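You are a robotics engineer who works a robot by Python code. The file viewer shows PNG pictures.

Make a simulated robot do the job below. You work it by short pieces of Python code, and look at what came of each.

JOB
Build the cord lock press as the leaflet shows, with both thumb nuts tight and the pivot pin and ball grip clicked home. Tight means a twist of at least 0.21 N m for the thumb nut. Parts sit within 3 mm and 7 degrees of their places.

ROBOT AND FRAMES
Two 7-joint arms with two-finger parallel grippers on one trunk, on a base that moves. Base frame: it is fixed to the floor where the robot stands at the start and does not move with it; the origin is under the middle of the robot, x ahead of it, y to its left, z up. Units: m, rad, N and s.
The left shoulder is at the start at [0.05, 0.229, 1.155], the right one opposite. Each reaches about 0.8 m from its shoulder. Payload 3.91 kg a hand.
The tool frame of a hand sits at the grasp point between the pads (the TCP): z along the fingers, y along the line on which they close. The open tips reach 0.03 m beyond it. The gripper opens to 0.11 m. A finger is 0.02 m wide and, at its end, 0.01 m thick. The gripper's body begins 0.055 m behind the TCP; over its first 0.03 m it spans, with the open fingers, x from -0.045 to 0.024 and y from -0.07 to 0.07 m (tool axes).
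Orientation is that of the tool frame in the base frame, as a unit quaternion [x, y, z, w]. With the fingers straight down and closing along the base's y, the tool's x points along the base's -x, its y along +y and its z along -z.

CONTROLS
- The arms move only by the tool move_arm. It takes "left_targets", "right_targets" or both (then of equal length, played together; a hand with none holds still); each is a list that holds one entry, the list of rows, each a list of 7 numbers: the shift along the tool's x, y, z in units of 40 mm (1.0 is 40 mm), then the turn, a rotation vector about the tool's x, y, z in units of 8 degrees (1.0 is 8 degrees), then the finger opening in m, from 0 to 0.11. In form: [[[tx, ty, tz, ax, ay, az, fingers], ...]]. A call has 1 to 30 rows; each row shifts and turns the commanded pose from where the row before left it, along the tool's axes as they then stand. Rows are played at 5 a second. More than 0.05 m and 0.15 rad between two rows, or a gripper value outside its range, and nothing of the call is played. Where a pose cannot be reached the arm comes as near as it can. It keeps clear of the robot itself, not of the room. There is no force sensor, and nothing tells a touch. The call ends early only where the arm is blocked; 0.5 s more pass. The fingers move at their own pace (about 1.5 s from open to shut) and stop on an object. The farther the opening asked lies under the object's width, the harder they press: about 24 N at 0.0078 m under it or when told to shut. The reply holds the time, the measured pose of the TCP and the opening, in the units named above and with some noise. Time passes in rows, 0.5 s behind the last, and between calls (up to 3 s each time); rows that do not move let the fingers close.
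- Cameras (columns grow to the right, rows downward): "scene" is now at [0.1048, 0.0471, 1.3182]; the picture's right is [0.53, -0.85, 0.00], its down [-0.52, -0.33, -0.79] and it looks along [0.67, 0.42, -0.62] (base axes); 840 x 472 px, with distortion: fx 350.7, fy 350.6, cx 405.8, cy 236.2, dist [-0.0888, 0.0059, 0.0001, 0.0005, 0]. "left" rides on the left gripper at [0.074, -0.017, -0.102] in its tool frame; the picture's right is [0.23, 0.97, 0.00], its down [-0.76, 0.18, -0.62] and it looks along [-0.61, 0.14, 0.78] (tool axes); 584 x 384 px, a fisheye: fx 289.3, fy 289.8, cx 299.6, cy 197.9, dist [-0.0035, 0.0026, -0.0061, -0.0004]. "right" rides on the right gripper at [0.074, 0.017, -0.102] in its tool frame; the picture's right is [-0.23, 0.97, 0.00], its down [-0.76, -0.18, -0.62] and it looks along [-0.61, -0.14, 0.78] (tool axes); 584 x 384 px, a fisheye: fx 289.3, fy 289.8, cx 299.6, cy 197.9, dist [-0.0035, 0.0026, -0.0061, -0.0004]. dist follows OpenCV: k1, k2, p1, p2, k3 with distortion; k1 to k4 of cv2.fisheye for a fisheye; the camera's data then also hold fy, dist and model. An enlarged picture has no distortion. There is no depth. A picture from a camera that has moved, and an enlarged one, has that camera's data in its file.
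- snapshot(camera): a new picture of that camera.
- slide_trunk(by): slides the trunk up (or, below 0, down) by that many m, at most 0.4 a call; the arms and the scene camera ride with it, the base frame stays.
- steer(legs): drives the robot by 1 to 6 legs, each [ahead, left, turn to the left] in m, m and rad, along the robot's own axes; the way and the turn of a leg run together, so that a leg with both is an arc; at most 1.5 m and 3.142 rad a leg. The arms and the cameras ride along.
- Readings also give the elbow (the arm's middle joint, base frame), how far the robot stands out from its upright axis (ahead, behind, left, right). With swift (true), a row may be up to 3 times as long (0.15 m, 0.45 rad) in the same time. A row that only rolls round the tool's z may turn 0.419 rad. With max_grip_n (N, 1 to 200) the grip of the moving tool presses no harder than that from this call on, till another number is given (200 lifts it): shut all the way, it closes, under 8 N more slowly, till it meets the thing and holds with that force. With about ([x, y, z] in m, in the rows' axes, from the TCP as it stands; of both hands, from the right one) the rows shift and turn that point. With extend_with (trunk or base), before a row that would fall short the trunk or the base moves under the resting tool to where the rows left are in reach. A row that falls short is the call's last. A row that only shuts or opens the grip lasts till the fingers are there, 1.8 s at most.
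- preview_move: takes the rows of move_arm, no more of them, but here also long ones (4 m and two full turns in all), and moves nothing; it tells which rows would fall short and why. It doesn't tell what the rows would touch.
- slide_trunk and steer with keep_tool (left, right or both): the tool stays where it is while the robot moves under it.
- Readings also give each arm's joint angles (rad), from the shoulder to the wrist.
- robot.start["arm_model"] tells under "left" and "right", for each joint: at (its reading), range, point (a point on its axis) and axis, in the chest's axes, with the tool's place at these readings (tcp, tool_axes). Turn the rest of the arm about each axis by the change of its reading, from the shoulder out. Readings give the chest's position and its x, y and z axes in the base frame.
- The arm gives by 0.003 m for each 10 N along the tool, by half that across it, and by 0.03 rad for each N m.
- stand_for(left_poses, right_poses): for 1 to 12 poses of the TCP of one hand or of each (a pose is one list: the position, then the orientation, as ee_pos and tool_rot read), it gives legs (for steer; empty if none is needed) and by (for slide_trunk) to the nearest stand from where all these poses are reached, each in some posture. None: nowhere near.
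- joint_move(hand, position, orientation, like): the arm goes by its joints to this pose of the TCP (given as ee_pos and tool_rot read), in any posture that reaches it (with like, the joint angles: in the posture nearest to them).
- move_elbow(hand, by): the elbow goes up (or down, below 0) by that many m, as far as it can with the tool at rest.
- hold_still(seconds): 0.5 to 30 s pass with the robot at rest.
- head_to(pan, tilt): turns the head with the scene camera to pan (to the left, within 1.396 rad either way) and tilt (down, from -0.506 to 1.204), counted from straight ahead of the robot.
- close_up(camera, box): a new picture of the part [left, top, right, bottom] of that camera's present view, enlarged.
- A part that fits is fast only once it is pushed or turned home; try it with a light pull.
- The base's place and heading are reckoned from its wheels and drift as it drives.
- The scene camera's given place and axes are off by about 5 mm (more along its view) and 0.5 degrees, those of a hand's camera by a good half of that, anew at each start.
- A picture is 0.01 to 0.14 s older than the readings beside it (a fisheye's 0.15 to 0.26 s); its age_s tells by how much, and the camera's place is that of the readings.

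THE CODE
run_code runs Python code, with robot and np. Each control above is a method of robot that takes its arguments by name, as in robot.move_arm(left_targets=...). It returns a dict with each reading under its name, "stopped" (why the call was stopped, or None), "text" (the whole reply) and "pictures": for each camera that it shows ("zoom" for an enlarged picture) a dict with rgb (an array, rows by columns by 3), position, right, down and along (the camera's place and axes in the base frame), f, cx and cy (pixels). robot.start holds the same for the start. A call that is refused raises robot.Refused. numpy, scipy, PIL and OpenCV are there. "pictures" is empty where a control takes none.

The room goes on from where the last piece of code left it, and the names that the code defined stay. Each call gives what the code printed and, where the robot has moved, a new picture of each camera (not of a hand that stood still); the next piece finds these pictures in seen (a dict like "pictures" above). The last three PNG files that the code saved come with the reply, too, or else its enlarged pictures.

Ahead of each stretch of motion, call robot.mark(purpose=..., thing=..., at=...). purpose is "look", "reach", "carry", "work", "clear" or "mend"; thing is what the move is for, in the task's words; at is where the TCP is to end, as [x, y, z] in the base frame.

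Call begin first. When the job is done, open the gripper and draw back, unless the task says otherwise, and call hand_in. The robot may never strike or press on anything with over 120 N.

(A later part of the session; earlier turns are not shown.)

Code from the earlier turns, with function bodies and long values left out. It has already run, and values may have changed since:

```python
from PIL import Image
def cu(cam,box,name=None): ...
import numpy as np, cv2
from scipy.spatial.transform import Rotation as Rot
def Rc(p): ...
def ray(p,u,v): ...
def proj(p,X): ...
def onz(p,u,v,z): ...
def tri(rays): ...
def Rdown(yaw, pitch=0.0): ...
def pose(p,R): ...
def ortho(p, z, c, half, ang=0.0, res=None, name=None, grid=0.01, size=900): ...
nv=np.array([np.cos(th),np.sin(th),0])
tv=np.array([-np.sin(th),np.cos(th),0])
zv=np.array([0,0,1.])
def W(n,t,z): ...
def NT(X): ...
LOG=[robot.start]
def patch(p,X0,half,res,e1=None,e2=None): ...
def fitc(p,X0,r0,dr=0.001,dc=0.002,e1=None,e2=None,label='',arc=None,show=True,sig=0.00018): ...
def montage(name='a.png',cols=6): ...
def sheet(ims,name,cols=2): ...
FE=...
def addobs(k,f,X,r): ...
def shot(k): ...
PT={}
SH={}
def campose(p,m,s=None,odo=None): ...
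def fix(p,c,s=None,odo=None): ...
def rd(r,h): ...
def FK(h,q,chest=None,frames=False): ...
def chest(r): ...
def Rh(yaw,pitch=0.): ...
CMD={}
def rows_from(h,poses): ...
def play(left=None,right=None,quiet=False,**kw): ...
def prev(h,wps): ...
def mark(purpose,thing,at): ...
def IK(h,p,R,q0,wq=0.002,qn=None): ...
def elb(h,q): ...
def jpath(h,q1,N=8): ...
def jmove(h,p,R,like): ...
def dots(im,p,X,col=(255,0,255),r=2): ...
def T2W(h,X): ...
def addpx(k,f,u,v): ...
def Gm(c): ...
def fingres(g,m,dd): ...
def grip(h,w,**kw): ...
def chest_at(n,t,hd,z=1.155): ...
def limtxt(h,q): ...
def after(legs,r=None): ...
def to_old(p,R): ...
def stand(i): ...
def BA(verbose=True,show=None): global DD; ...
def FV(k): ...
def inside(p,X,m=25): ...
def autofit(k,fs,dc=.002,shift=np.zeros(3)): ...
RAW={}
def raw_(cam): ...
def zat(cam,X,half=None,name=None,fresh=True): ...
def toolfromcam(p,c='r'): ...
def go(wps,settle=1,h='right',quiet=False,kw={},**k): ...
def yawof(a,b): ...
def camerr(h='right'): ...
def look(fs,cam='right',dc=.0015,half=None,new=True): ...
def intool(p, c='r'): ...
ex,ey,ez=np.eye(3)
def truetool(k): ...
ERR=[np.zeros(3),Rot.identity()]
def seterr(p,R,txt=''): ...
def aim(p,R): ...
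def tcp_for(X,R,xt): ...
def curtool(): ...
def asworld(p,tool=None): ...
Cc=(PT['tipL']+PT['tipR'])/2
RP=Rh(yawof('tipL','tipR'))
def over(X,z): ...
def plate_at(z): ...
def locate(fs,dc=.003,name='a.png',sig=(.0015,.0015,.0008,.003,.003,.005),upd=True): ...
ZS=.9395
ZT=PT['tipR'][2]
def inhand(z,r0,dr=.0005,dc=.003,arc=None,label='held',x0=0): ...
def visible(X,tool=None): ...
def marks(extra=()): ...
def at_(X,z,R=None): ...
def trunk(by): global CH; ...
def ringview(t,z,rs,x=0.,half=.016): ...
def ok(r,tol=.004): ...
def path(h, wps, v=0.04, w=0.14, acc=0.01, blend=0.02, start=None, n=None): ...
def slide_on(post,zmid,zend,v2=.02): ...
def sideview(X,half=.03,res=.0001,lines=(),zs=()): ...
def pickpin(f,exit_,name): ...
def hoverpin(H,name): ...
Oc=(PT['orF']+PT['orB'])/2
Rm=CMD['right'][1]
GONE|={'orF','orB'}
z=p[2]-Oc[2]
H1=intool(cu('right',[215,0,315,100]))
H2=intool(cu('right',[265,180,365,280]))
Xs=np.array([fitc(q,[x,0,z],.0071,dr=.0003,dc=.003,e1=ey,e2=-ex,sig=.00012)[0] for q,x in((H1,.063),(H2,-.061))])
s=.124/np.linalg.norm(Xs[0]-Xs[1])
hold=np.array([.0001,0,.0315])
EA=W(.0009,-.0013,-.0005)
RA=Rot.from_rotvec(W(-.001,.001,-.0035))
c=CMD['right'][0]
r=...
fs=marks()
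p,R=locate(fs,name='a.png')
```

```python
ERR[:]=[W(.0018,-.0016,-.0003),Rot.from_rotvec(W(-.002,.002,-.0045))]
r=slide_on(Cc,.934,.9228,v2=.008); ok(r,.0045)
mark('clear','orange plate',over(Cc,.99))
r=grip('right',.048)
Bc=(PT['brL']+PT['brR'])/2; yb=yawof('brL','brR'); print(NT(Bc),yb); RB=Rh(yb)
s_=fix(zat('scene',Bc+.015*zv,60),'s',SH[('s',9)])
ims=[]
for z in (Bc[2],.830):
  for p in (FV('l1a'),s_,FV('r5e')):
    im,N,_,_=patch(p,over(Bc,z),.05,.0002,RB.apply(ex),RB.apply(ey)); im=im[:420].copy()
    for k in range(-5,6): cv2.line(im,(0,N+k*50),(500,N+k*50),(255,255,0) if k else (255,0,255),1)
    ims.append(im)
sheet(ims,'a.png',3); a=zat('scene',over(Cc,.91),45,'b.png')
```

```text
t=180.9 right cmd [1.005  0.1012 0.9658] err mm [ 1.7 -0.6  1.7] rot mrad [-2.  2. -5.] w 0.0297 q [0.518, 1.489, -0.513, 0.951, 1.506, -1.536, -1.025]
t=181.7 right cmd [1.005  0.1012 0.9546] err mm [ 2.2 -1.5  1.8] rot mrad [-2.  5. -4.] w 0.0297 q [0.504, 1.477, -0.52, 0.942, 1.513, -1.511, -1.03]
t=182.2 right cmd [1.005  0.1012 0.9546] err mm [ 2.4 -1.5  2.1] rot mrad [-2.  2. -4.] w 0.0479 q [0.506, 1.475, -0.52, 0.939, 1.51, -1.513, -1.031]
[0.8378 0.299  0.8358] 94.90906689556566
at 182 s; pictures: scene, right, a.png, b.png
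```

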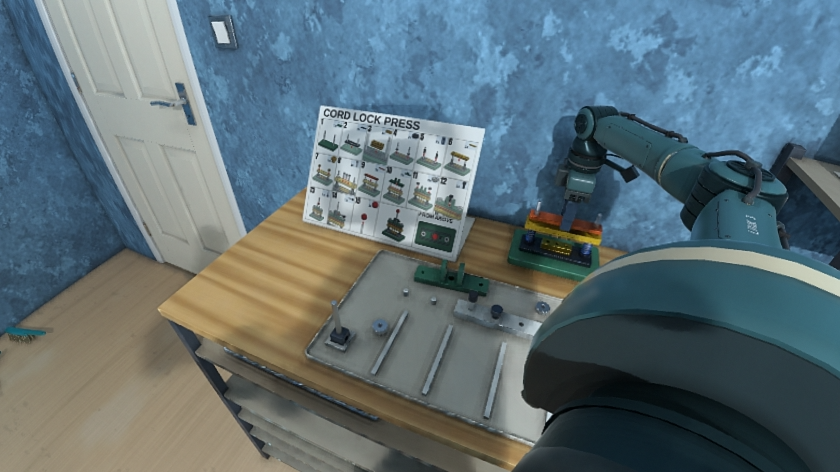

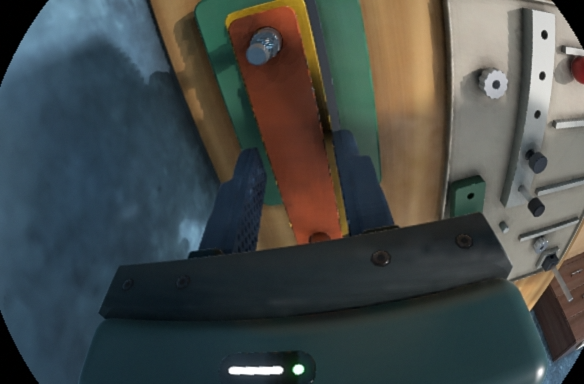

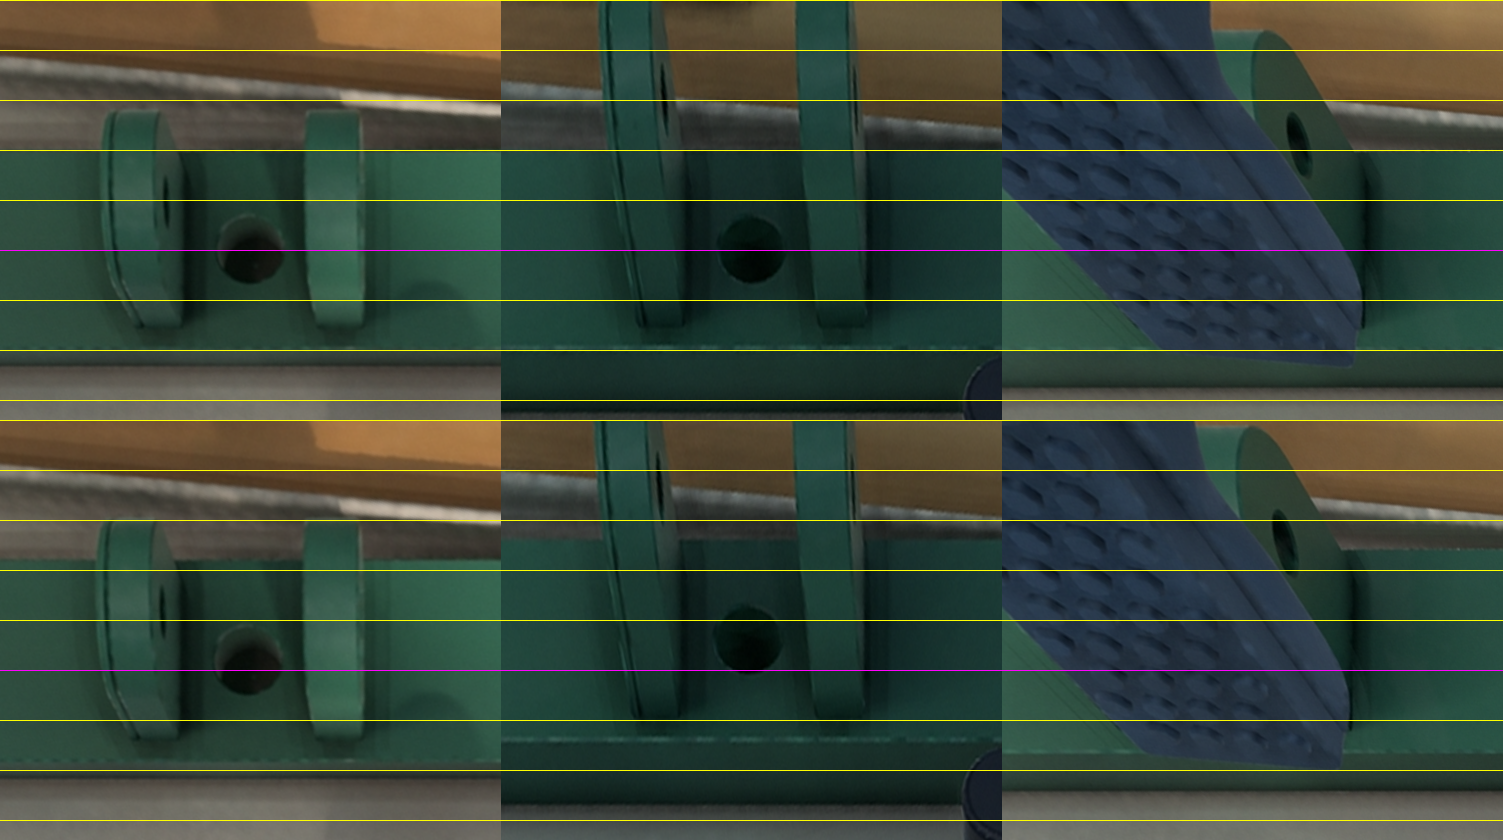

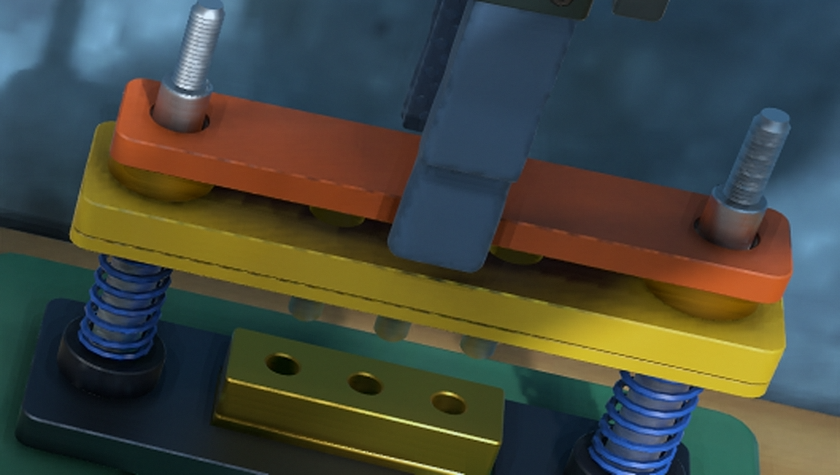

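```python
by=RB.apply(ey); pc=CMD['right'][0].copy()
g=over(Bc,Bc[2]+.034)+.0036*by
mark('reach','green bridge',over(Bc,.857)+.006*by); EP=W(.0012,-.0005,.0004); ERR[:]=[EP.copy(),Rot.identity()]
r=go([(pc+.035*zv,),(W(.92,.13,.985),None,.050),(g+.085*zv-EP,RB),(g+.045*zv-EP,None,None,.02),(g-EP,None,None,.012)],v=.04,acc=.011,blend=.015,settle=2); ok(r); camerr()
fs=marks(); print(fs); p,R=locate(fs,name='b.png')
print('bridge centre in tool',R.inv().apply(Bc-p)*1e3, LOG[-1]['right_width'])
P=cu('right',[200,80,380,250]); t=intool(P); z=p[2]-.830
im,N,_,_=patch(t,[0,-.015,z],.035,.00008,ey,-ex); im=im.copy()
for y in (-.025,-.035): u=int(N+(y+.015)/.00008); cv2.line(im,(u,0),(u,2*N),(255,0,255),1)
sheet([im,P['rgb']],'a.png')
```

```text
t=186.1 right cmd [0.833  0.2992 0.8694] err mm [ 2.1 -0.3  1.4] rot mrad [ 3. -0. -5.] w 0.0494 q [0.489, 1.152, -0.546, 1.524, 1.204, -1.534, -0.365]
   cam-based err [ 1.5 -0.8  0.5] [ 0.4 -0.1 -3.6] age 0.236
['brR']
moved [0.64 0.88 0.14] [ 0.4 -0.2 -3.4] res [0.03]
 true-cmd [1.84 0.38 0.54] [ 0.4 -0.2 -3.4]
bridge centre in tool [ 0.8228 -2.8797 34.1443] 0.0494
at 186 s; pictures: scene, right, b.png, a.png
```

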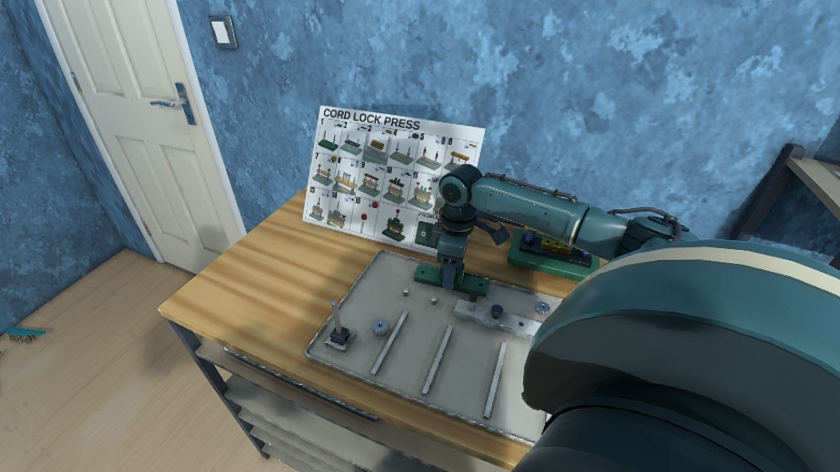

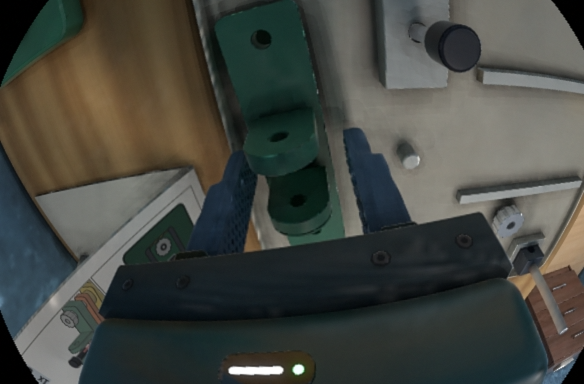

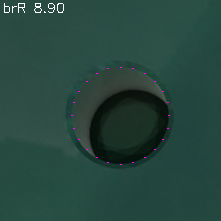

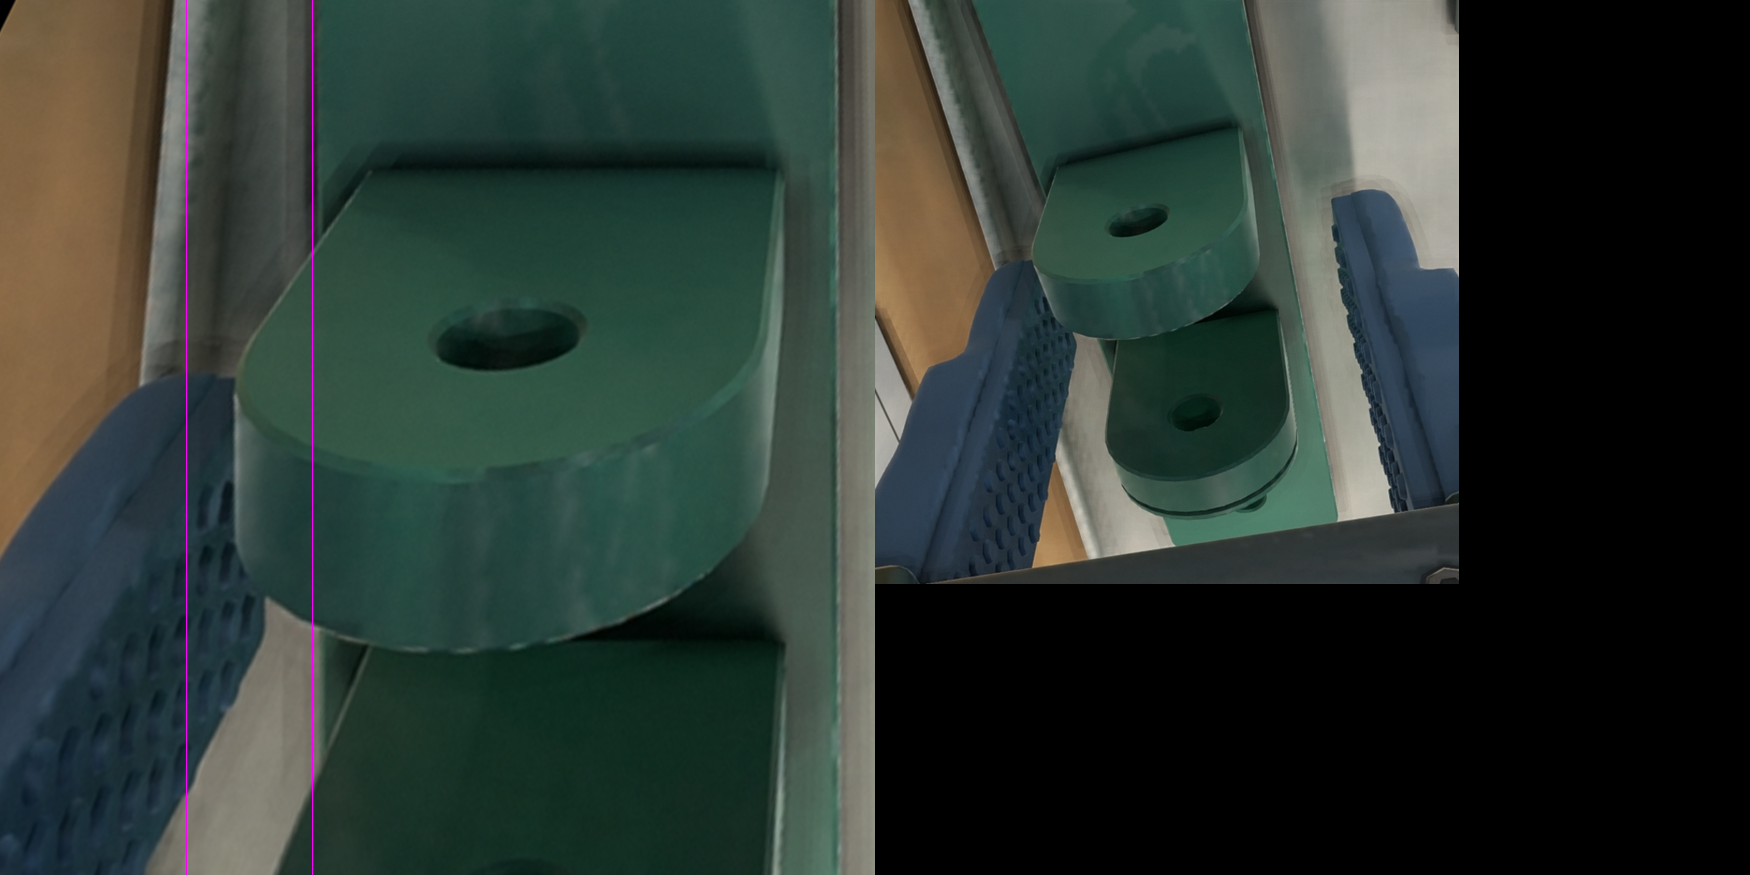

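```python
c=CMD['right'][0]; Rm=CMD['right'][1]; bx=RB.apply(ex)
q=[(c+.0004*by-.003*zv+.0003*bx,Rm,.05),(c+.0008*by-.007*zv+.0006*bx,Rm,.05),(c+.002*by-.010*zv+.0006*bx,Rm,.048),(c+.003*by-.013*zv+.0006*bx,Rm,.047),(c+.003*by-.0138*zv+.0006*bx,Rm,.047)]
r=play(right=q); ok(r,.0045)
r=play(right=[(CMD['right'][0],Rm,0.)]*2); camerr(); GONE|={'brL','brR'}
p,R=locate(['nut1'],name=None); z=p[2]-Bc[2]; print(z)
H1=intool(cu('right',[215,0,315,100]))
X,r_=fitc(H1,[.062,0,z],.0050,dr=.0003,dc=.003,e1=ey,e2=-ex,sig=.00012); print(X,r_)
H2=intool(cu('right',[220,80,370,250]))
for x0,nm in ((.0233,'outer face of near cheek'),(-.0133,'inner face of far cheek')):
    Xh,r2=fitc(H2,[x0+X[0]-.062,0,z-.027],.0048,dr=.0008,dc=.004,e1=ey,e2=ez,sig=.00015,label=nm); print(nm,Xh,r2,'height over top',z-Xh[2])
montage('a.png')
im,N,_,_=patch(H2,[0,0,z],.06,.00012,ey,-ex); Image.fromarray(im).save('b.png')
```

```text
t=187.7 right cmd [0.83   0.2984 0.8556] err mm [2.6 0.7 2.3] rot mrad [ 1. -1. -5.] w 0.0471 q [0.464, 1.141, -0.555, 1.52, 1.19, -1.503, -0.36]
t=188.5 right cmd [0.83   0.2984 0.8556] err mm [2.5 0.  2.1] rot mrad [ 3. -3. -3.] w 0.04 q [0.464, 1.143, -0.555, 1.518, 1.19, -1.501, -0.361]
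   cam-based err [2.7 0.  0.1] [ 1.8 -2.6 -5. ] age 0.241
moved [ 0.55 -0.11 -0.01] [ 1.3 -2.1 -1.5] res [0.02]
 true-cmd [2.39 0.26 0.53] [ 1.7 -2.2 -5. ]
0.0203299861134415
[ 0.0616 -0.      0.0203] 0.004688516770122357
outer face of near cheek [ 0.0229  0.     -0.0076] 0.0041978151538592514 height over top 0.027948564234615683
inner face of far cheek [-0.0137 -0.0001 -0.0069] 0.0043137308443090185 height over top 0.027238830346954672
at 189 s; pictures: scene, right, a.png, b.png
```

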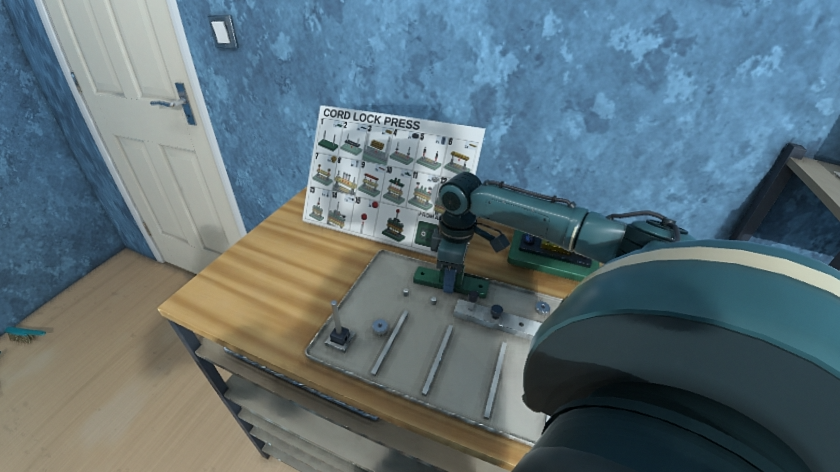

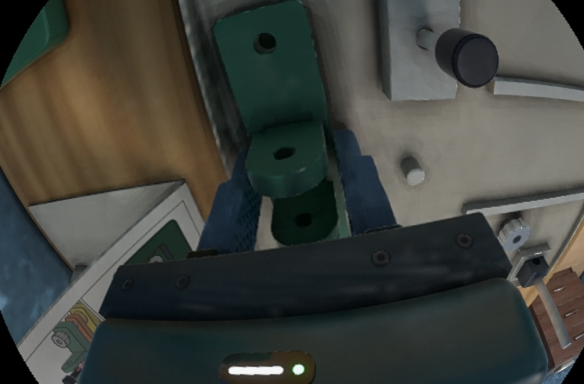

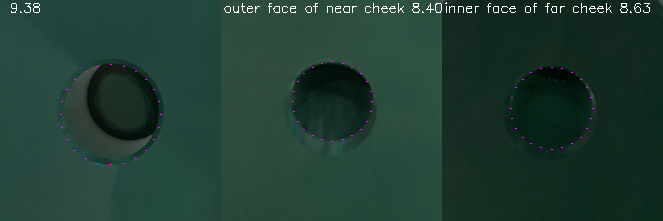

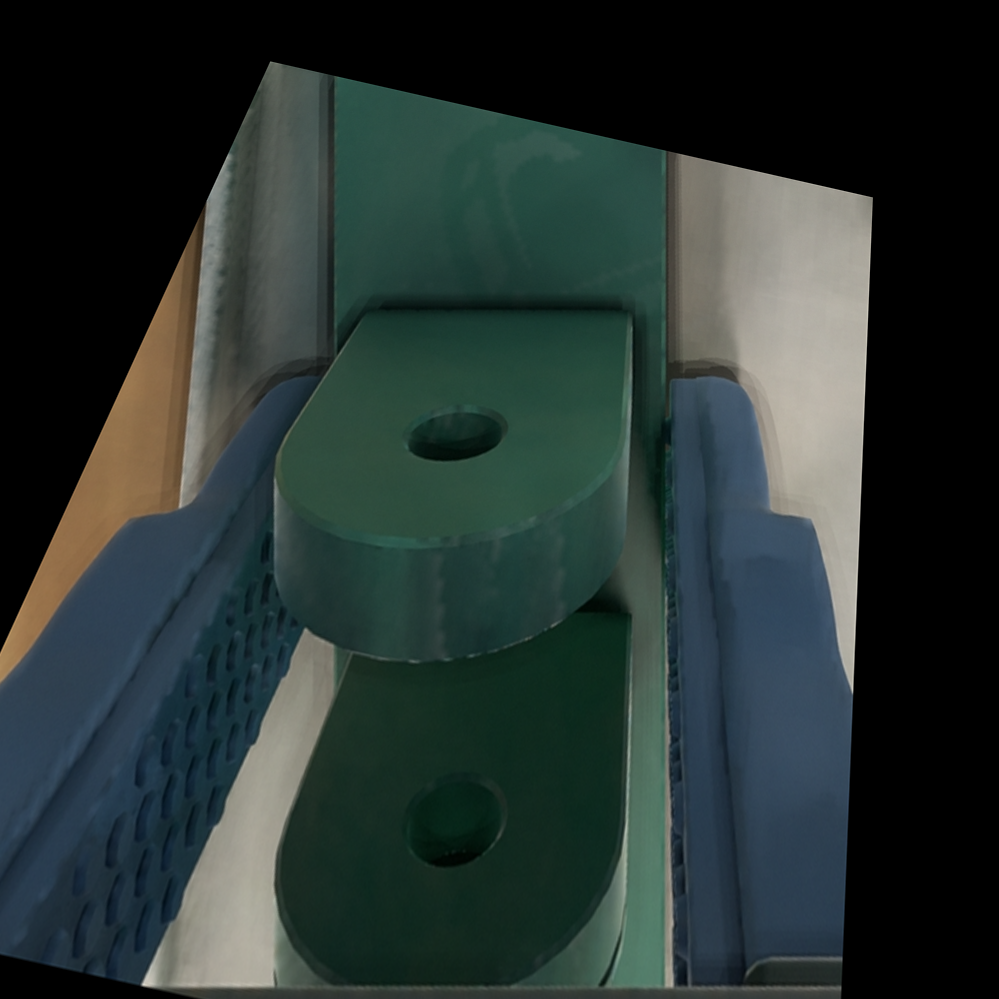

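```python
hold=np.array([-.0003,0,.0345]); EA=W(.0016,-.0014,-.0008); RA=Rot.from_rotvec(W(-.001,.002,-.004))
ERR[:]=[EA.copy(),RA]
mark('carry','green bridge, onto the threaded tips',over(Cc,.974))
c=CMD['right'][0]
r=go([(c+.09*zv,),(at_(Cc,.99)[0]+W(-.07,.04,0),RP),at_(Cc,.986),at_(Cc,ZT+.003)+(None,.008)],v=.04,acc=.010,blend=.012,settle=2); camerr()
FE['plg']=(.0105,.86)
fs=marks(); print(fs)
p,R=locate(fs,name='a.png')
for f,x in (('tipR',.062),('tipL',-.062)): print(f,(NT(p+R.apply(hold+[x,0,0])-PT[f])*1e3).round(2))
sheet([zat('scene',PT['tipL']-.005*zv,35)['rgb'],zat('scene',PT['tipR']-.005*zv,35)['rgb']],'b.png')
```

```text
t=192.7 right cmd [1.0052 0.1006 1.0015] err mm [ 0.1 -1.   1.3] rot mrad [ 3.  3. -2.] w 0.04 q [0.48, 1.485, -0.319, 0.965, 1.421, -1.658, -1.028]
   cam-based err [ 0.7 -1.8  0.6] [ 3.8  4.6 -2.6] age 0.232
['nut2', 'tipR']
moved [-0.42 -0.1  -0.05] [4.7 1.7 0.5] res [0.21 0.06]
 true-cmd [ 1.18 -1.5  -0.85] [ 3.7  3.7 -3.5]
tipR [-0.45  0.07  2.66]
tipL [-0.51  0.07  3.27]
at 193 s; pictures: scene, right, a.png, b.png
```

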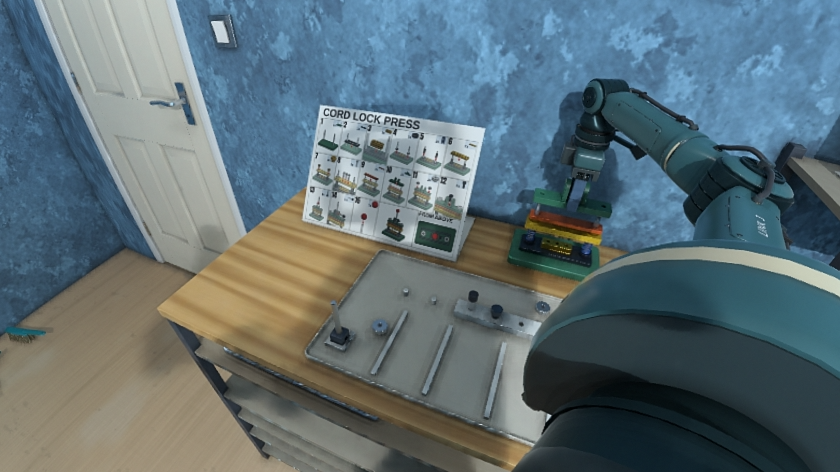

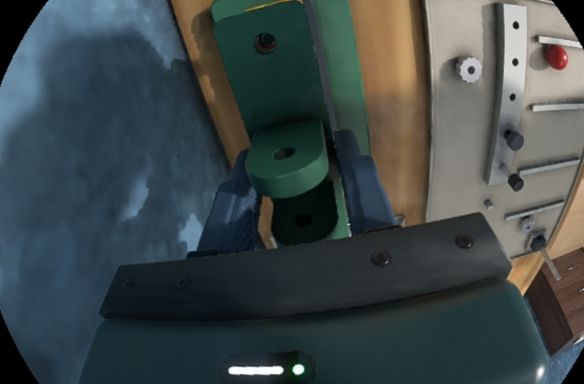

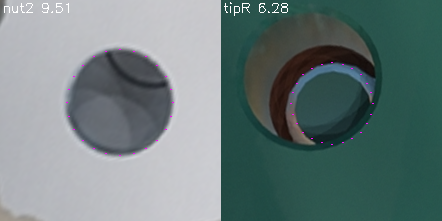

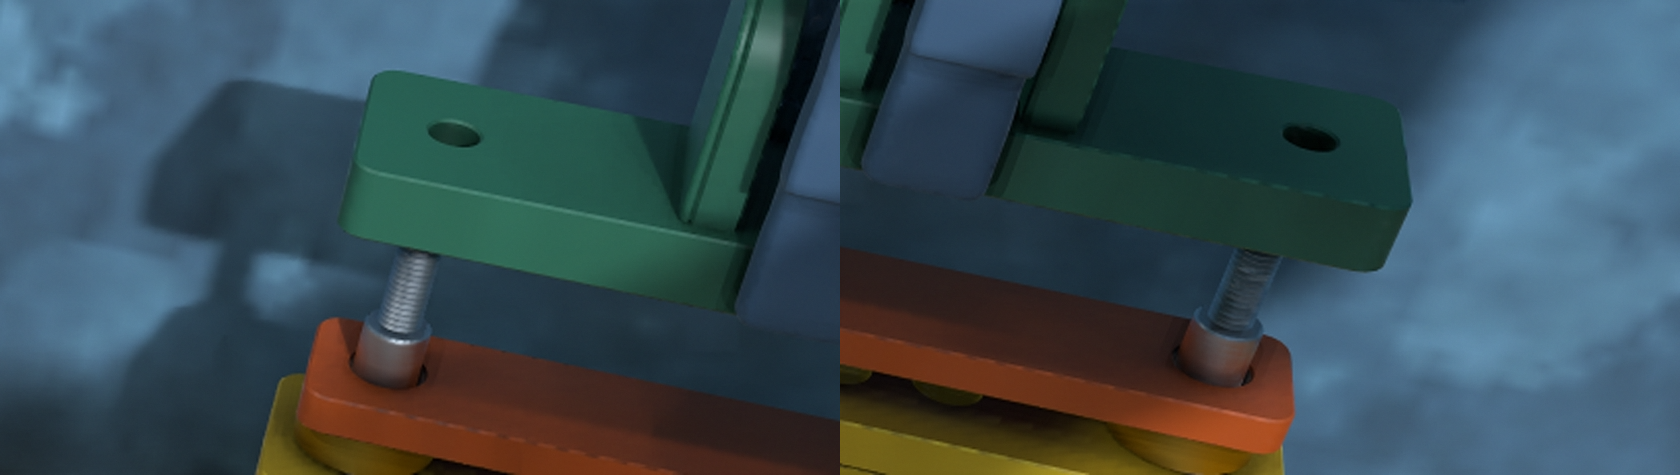

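```python
ERR[:]=[W(.0013,-.0014,-.0007),Rot.from_rotvec(W(.0015,.003,-.0037))]
r=slide_on(Cc,.957,ZS-.0005,v2=.007); ok(r,.0045)
mark('clear','green bridge',over(Cc,1.03))
r=grip('right',.054); camerr()
p,R=locate(marks(),name=None)
hw=asworld(cu('right',[130,0,330,230])); 
im,N,_,_=patch(hw,over(Cc,.819)+.09*nv-.05*tv,.04,.0001); 
print(NT(onz(asworld(RAW['right']),185,100,.819)),NT(onz(asworld(RAW['right']),162,20,.819)))
sheet([zat('scene',over(Cc,.95),45)['rgb'],hw['rgb'],im],'a.png',3)
```

```text
t=193.8 right cmd [1.0055 0.1006 0.9922] err mm [ 1.3 -0.4  1. ] rot mrad [-3.  5. -0.] w 0.04 q [0.468, 1.475, -0.326, 0.96, 1.415, -1.639, -1.03]
t=194.6 right cmd [1.0055 0.1006 0.9742] err mm [-0.5 -1.2  1.4] rot mrad [-1.  3. -0.] w 0.04 q [0.405, 1.478, -0.337, 0.965, 1.459, -1.58, -1.021]
t=195.9 right cmd [1.0055 0.1006 0.9742] err mm [-0.4 -0.9 -0. ] rot mrad [-0.  2. -3.] w 0.0537 q [0.41, 1.471, -0.337, 0.96, 1.452, -1.58, -1.025]
   cam-based err [ 0.6 -1.5 -0.6] [ 0.   1.5 -2.4] age 0.254
moved [-0.64  0.51  0.5 ] [-1.3 -1.   1.4] res [0.06 0.02]
 true-cmd [ 0.66 -0.89 -0.2 ] [ 0.2  2.  -2.3]
[1.1166 0.082  0.819 ] [ 1.1098 -0.0008  0.819 ]
at 196 s; pictures: scene, right
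```

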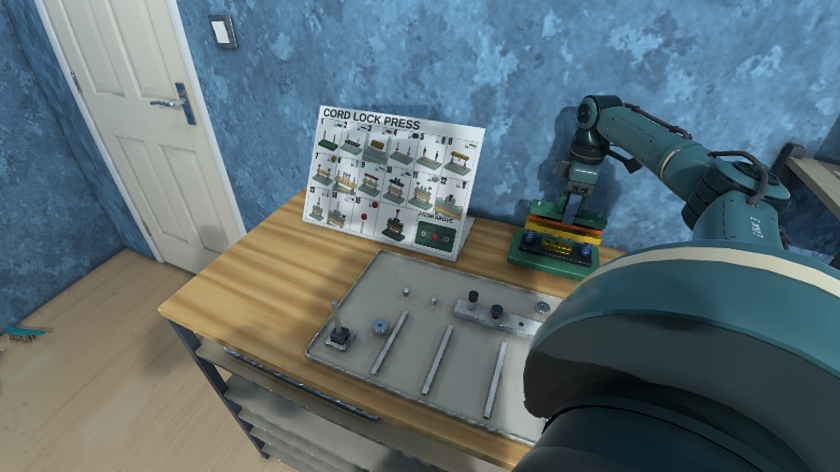

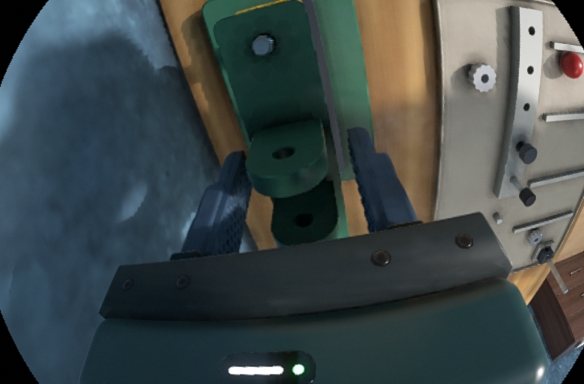

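```python
Image.fromarray(zat('scene',over(Cc,.95),45)['rgb']).save('b.png')
Image.fromarray(im).save('c.png')
for i,f in enumerate(('pu1','pu2','pu3')):
    X0=over(PT[f],.838); h_=asworld(zat('right',X0)); X,r_=fitc(h_,X0,.0048,dr=.0005,dc=.002,label='rack')
    print(NT(X),r_,tri([(h_['position'],(X-h_['position'])/np.linalg.norm(X-h_['position'])),(PT[f],zv)]))
    PT['rk%d'%i]=X; FE['rk%d'%i]=(r_,.838)
montage('a.png')
```

```text
[0.7688 0.1437 0.838 ] 0.004563889839536456 (array([0.7342, 0.2687, 0.8376]), [np.float64(5.672721272507051e-06), np.float64(5.67272127248981e-06)])
[0.7682 0.1018 0.838 ] 0.004725067271179246 (array([0.7407, 0.2272, 0.8379]), [np.float64(2.6362486197828643e-05), np.float64(2.636248619794836e-05)])
[0.7679 0.0599 0.838 ] 0.004871304922152449 (array([0.7475, 0.1858, 0.8381]), [np.float64(1.0954642232410947e-05), np.float64(1.095464223233019e-05)])
at 196 s; pictures: b.png, c.png, a.png
```

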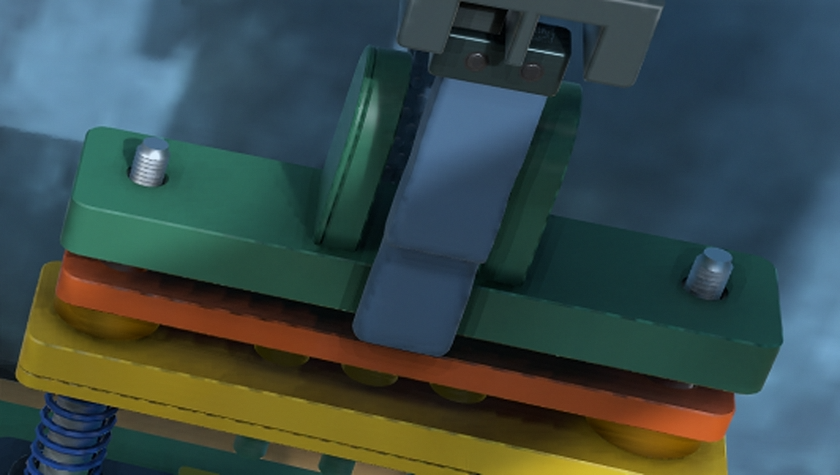

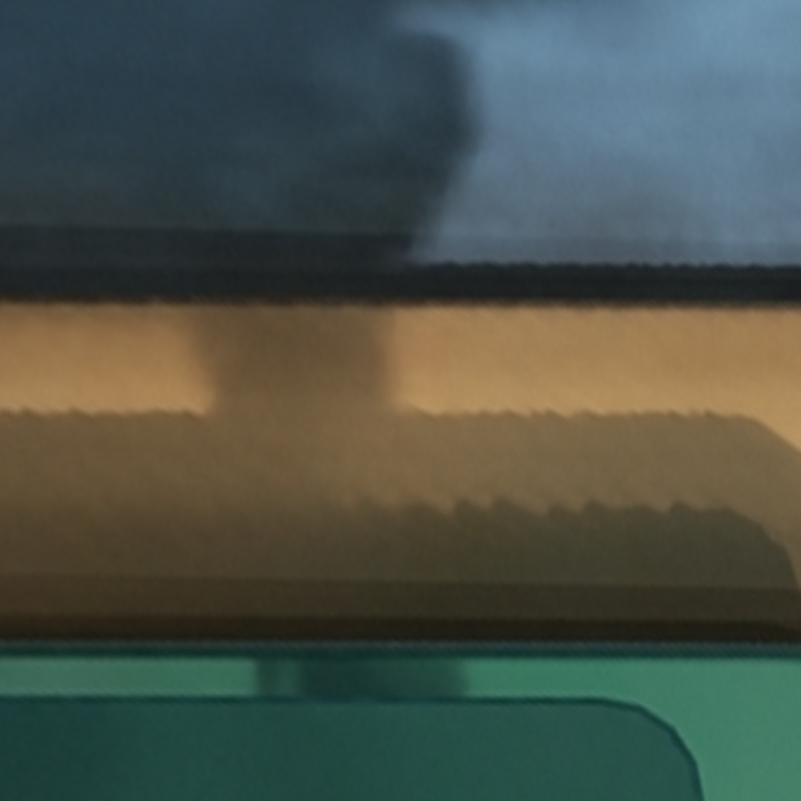

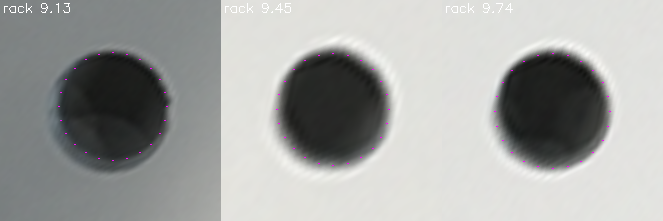

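```python
pc=CMD['right'][0].copy(); g=over(PT['nut2'],PT['nut2'][2]+.0205); print(NT(g))
mark('reach','first thumb nut',g); EP=W(.0012,-.0003,.0004); ERR[:]=[EP.copy(),Rot.identity()]
r=go([(pc+.072*zv,),(W(.93,.104,1.04),None,.040),(g+.07*zv-EP,Rh(90)),(g+.03*zv-EP,None,None,.02),(g-EP,None,None,.011)],v=.04,acc=.011,blend=.015,settle=0); ok(r)
r=play(right=[(CMD['right'][0],CMD['right'][1],0.)]*2); camerr(); GONE.add('nut2')
fs=marks(); print(fs); p,R=locate(fs,name=None)
hx=inhand(p[2]-PT['nut2'][2],.0048); montage('b.png')
sheet([cu('right',[245,100,345,200])['rgb'],zat('scene',PT['nut1'],25)['rgb']],'a.png')
```

```text
[0.8282 0.1098 0.8576]
t=199.3 right cmd [0.827  0.1101 0.8572] err mm [ 0.4 -0.4  0.1] rot mrad [-2. -4. -4.] w 0.0396 q [0.417, 1.829, -1.154, 1.812, 1.667, -0.822, -0.442]
t=200.3 right cmd [0.827  0.1101 0.8572] err mm [ 2.1 -0.2  1.7] rot mrad [-2. -4. -4.] w 0.0272 q [0.417, 1.829, -1.15, 1.81, 1.669, -0.826, -0.443]
   cam-based err [ 1.5 -1.2  0.2] [-2.2 -2.6 -4.2] age 0.229
['rk0', 'rk1', 'rk2']
moved [ 1.53 -0.08 -0.19] [-1.7 -2.4 -3.8] res [0.12 0.15 0.09]
 true-cmd [ 2.73 -0.38  0.21] [-1.7 -2.4 -3.8]
held at [-0.27 -0.08 20.31] d 9.75  if y=0: [ 0.05  0.   19.78]
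at 200 s; pictures: scene, right, b.png, a.png
```

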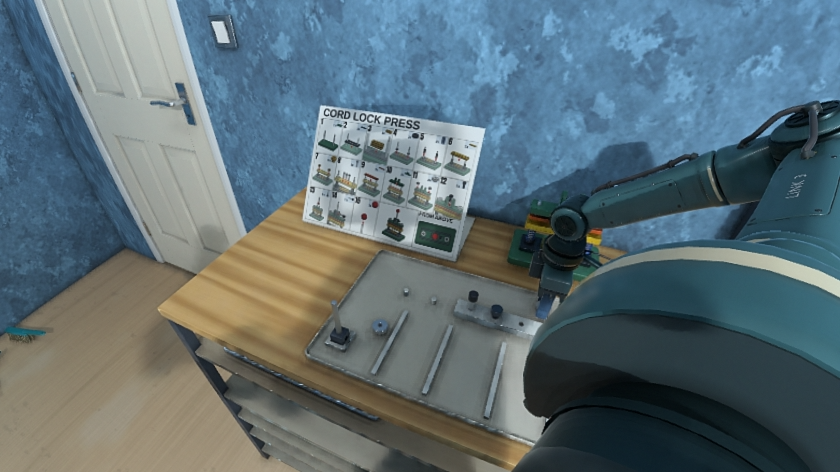

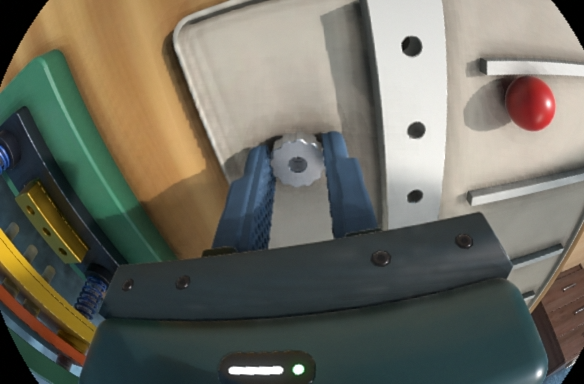

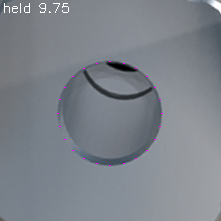

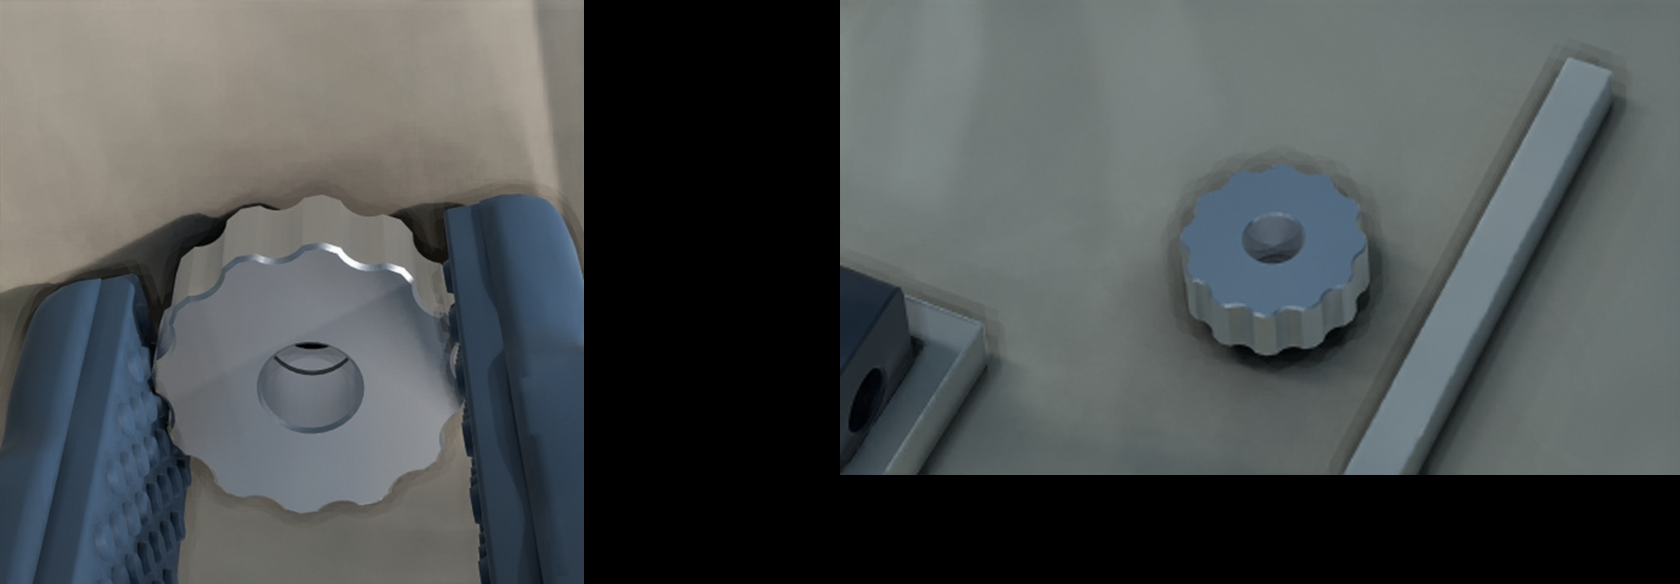

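```python
print(CMD['right'][0],NT(CMD['right'][0]),CMD['right'][2],hold,ERR)
print({k:np.round(NT(v),4) for k,v in PT.items()})
```

```text
[0.7975 0.245  0.8572] [0.827  0.1101 0.8572] 0.0 [-0.0003  0.      0.0345] [array([0.0028, 0.0001, 0.0002]), Rotation.from_matrix(array([[ 1.    ,  0.0038, -0.0026],
                            [-0.0038,  1.    ,  0.0013],
                            [ 0.0026, -0.0013,  1.    ]]))]
{'brL': array([0.8325, 0.3608, 0.8358]), 'brR': array([0.8431, 0.2373, 0.8358]), 'bu1': array([0.7301, 0.3957, 0.8408]), 'bu2': array([0.7427, 0.2782, 0.8409]), 'dL': array([0.6764, 0.2779, 0.8398]), 'dR': array([0.6753, 0.1539, 0.8398]), 'die1': array([0.8067, 0.186 , 0.8458]), 'die2': array([0.8253, 0.1787, 0.8458]), 'die3': array([0.8439, 0.1714, 0.8458]), 'nut1': array([0.669, 0.385, 0.837]), 'nut2': array([0.8282, 0.1098, 0.8371]), 'orB': array([0.8281, 0.4552, 0.8299]), 'orF': array([0.7041, 0.454 , 0.8299]), 'plg': array([0.7687, 0.1931, 0.8596]), 'pu1': array([0.7684, 0.1439, 0.8628]), 'pu2': array([0.7681, 0.1019, 0.8627]), 'pu3': array([0.7679, 0.0599, 0.8628]), 'ring1': array([0.61  , 0.1877, 0.8307]), 'ring2': array([0.8279, 0.0458, 0.8308]), 'y1': array([0.6154, 0.3298, 0.8436]), 'y2': array([0.6151, 0.3098, 0.8436]), 'y3': array([0.615 , 0.2899, 0.8437]), 'yL': array([0.6157, 0.3718, 0.8437]), 'yR': array([0.6147, 0.2478, 0.8436]), 'tipL': array([1.007 , 0.1615, 0.9631]), 'tipR': array([1.0066, 0.0375, 0.9632]), 'sp1': array([0.77  , 0.3146, 0.862 ]), 'sp2': array([0.7704, 0.3744, 0.862 ]), 'h1': array([1.0068, 0.1192, 0.913 ]), 'h2': array([1.0067, 0.0992, 0.913 ]), 'h3': array([1.0066, 0.0792, 0.913 ]), 'rk0': array([0.7688, 0.1437, 0.838 ]), 'rk1': array([0.7682, 0.1018, 0.838 ]), 'rk2': array([0.7679, 0.0599, 0.838 ])}
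at 200 s; pictures: none, as the robot has not moved
```

```python
from PIL import Image
a=robot.snapshot(camera='scene')['pictures']['scene']; Image.fromarray(a['rgb']).save('s.png')
b=robot.snapshot(camera='right')['pictures']['right']; Image.fromarray(b['rgb']).save('r.png')
z=zat('scene',W(1.007,.1,.95),60); Image.fromarray(z['rgb']).save('z.png')
```

```text
at 200 s; pictures: s.png, r.png, z.png
```

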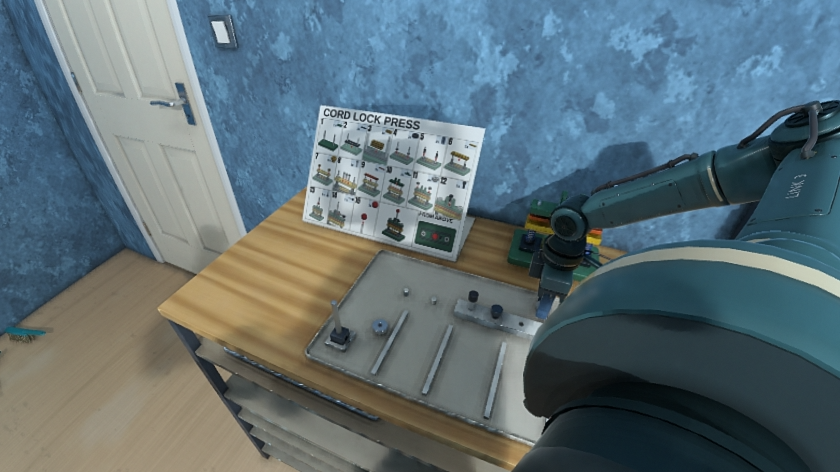

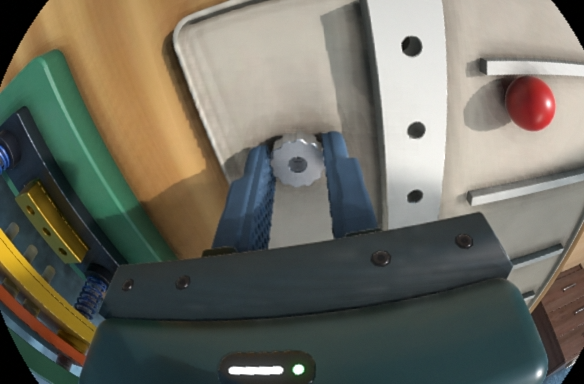

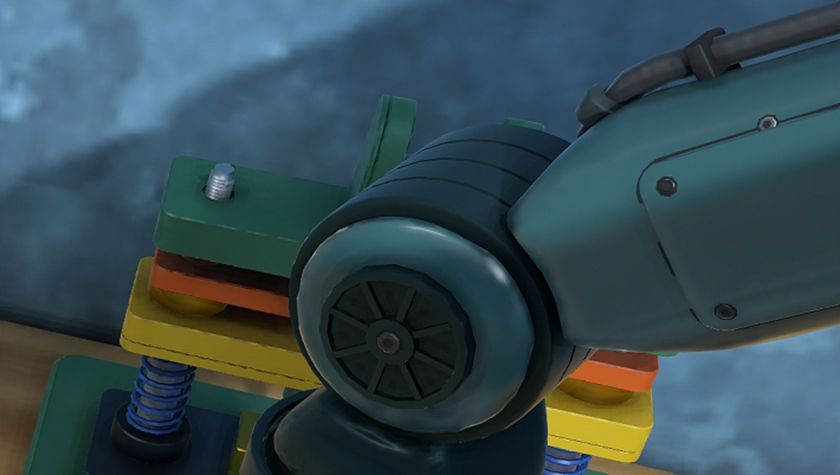

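```python
cu('scene',[380,160,480,230],'a.png'); cu('scene',[300,185,400,245],'b.png'); cu('scene',[370,195,470,260],'c.png')
```

```text
at 200 s; pictures: a.png, b.png, c.png
```

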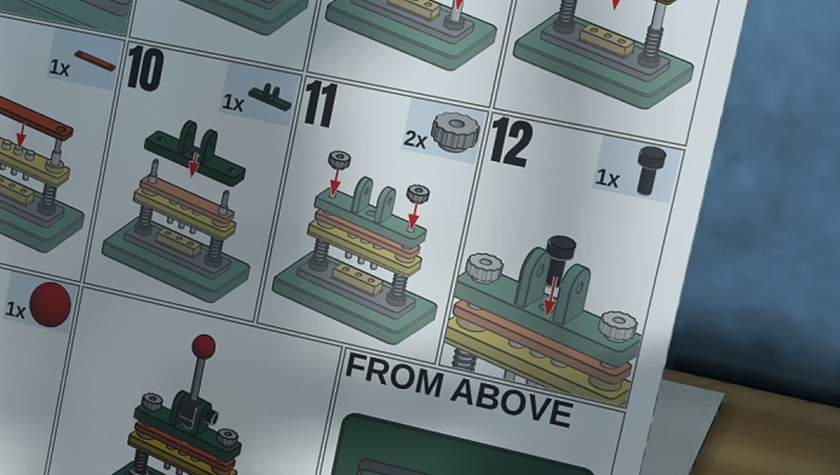

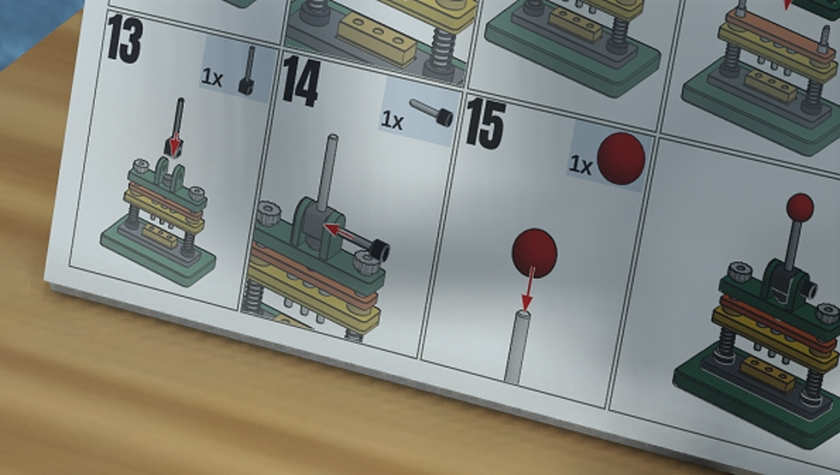

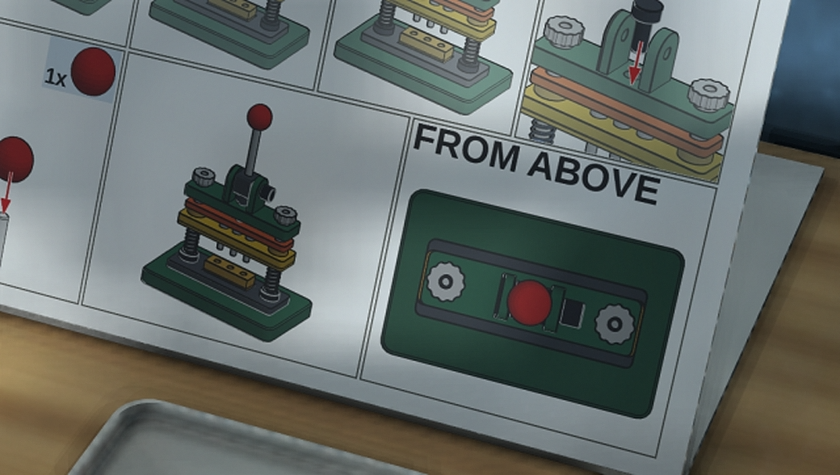

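```python
P=cu('right',[190,110,400,290],'a.png'); t=intool(P)
im,N,_,_=patch(t,[0.01,0,0.0],.06,.00015,ey,-ez); im=im.copy()
for y in np.arange(-.05,.051,.01):
    u=int(round(N+y/.00015)); cv2.line(im,(u,0),(u,2*N),(255,0,255),1)
for z in np.arange(-.05,.051,.01):
    v=int(round(N-z/.00015)); cv2.line(im,(0,v),(2*N,v),(255,255,0),1); cv2.putText(im,'%d'%round(z*1e3),(2,v-2),0,.5,(255,255,255),1)
Image.fromarray(im).save('b.png')
```

```text
at 200 s; pictures: a.png, b.png
```

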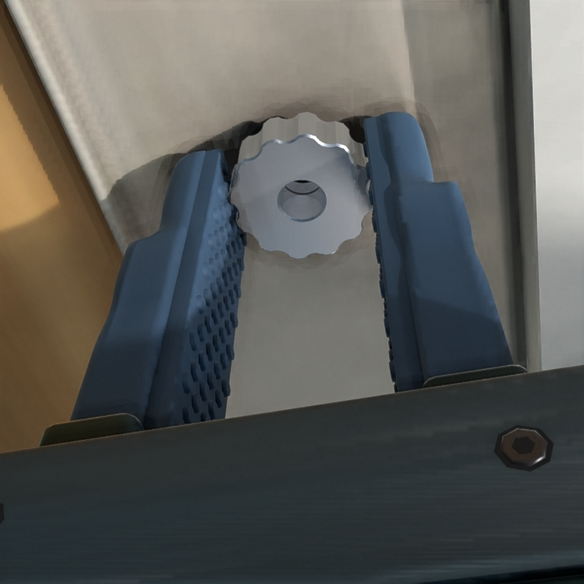

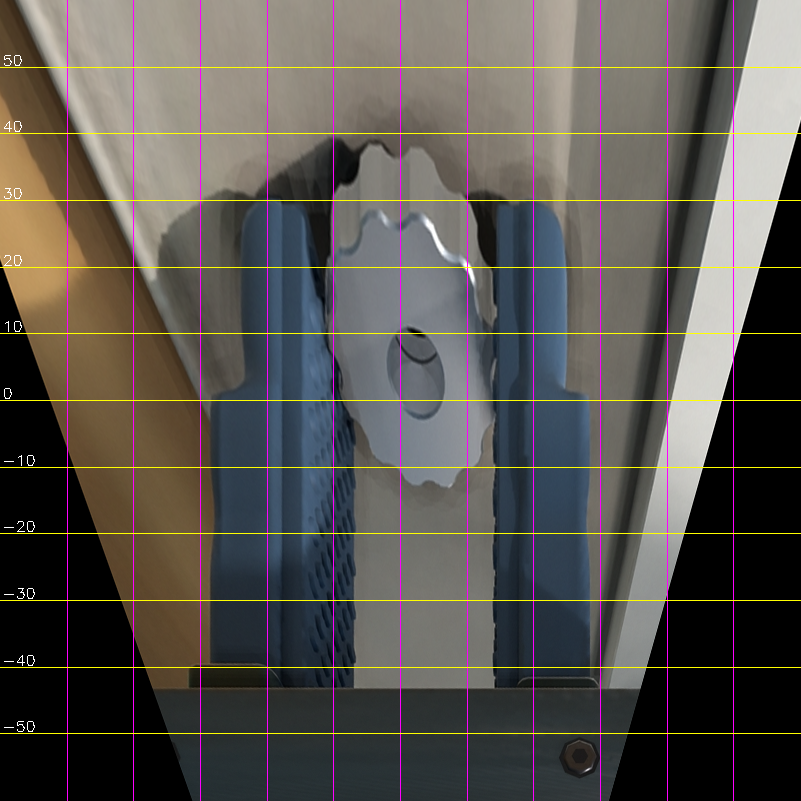

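```python
hold=np.array([-.0002,0,.0362]); ERR[0]=EA.copy(); ERR[1]=RA
R0=Rh(120); tR=PT['tipR']; tL=PT['tipL']
mark('carry','thumb nut',at_(tR,.9535,R0)[0])
p0,R_,_=CMD['right']
wp=[(p0+W(.002,-.002,.045),R_),at_(W(.93,.05,0),1.0,Rh(112)),at_(tR,.999,R0)]
r=go(wp,settle=2,blend=.03)
print(FE.get('tipR'),marks())
locate(['tipR'],name=None); 
X=inhand(.0202,.0043,dr=.0008); montage('a.png')
zat('scene',W(1.007,.0375,.975),40,'b.png')
```

```text
t=203.1 right cmd [1.0051 0.0388 1.036 ] err mm [ 0.6 -1.4  2.5] rot mrad [ 2.  3. -3.] w 0.0272 q [0.496, 1.721, -0.614, 0.958, 1.745, -1.552, -1.67]
(0.003, 0.963) ['tipR', 'rk1', 'rk2']
moved [-0.76  0.19  0.74] [1.4 0.6 2.4] res [0.01]
 true-cmd [ 0.84 -1.21 -0.06] [ 0.4  2.6 -1.6]
held at [-0.14 -0.06 20.2 ] d 9.71  if y=0: [ 0.13  0.   19.77]
at 203 s; pictures: scene, right, a.png, b.png
```

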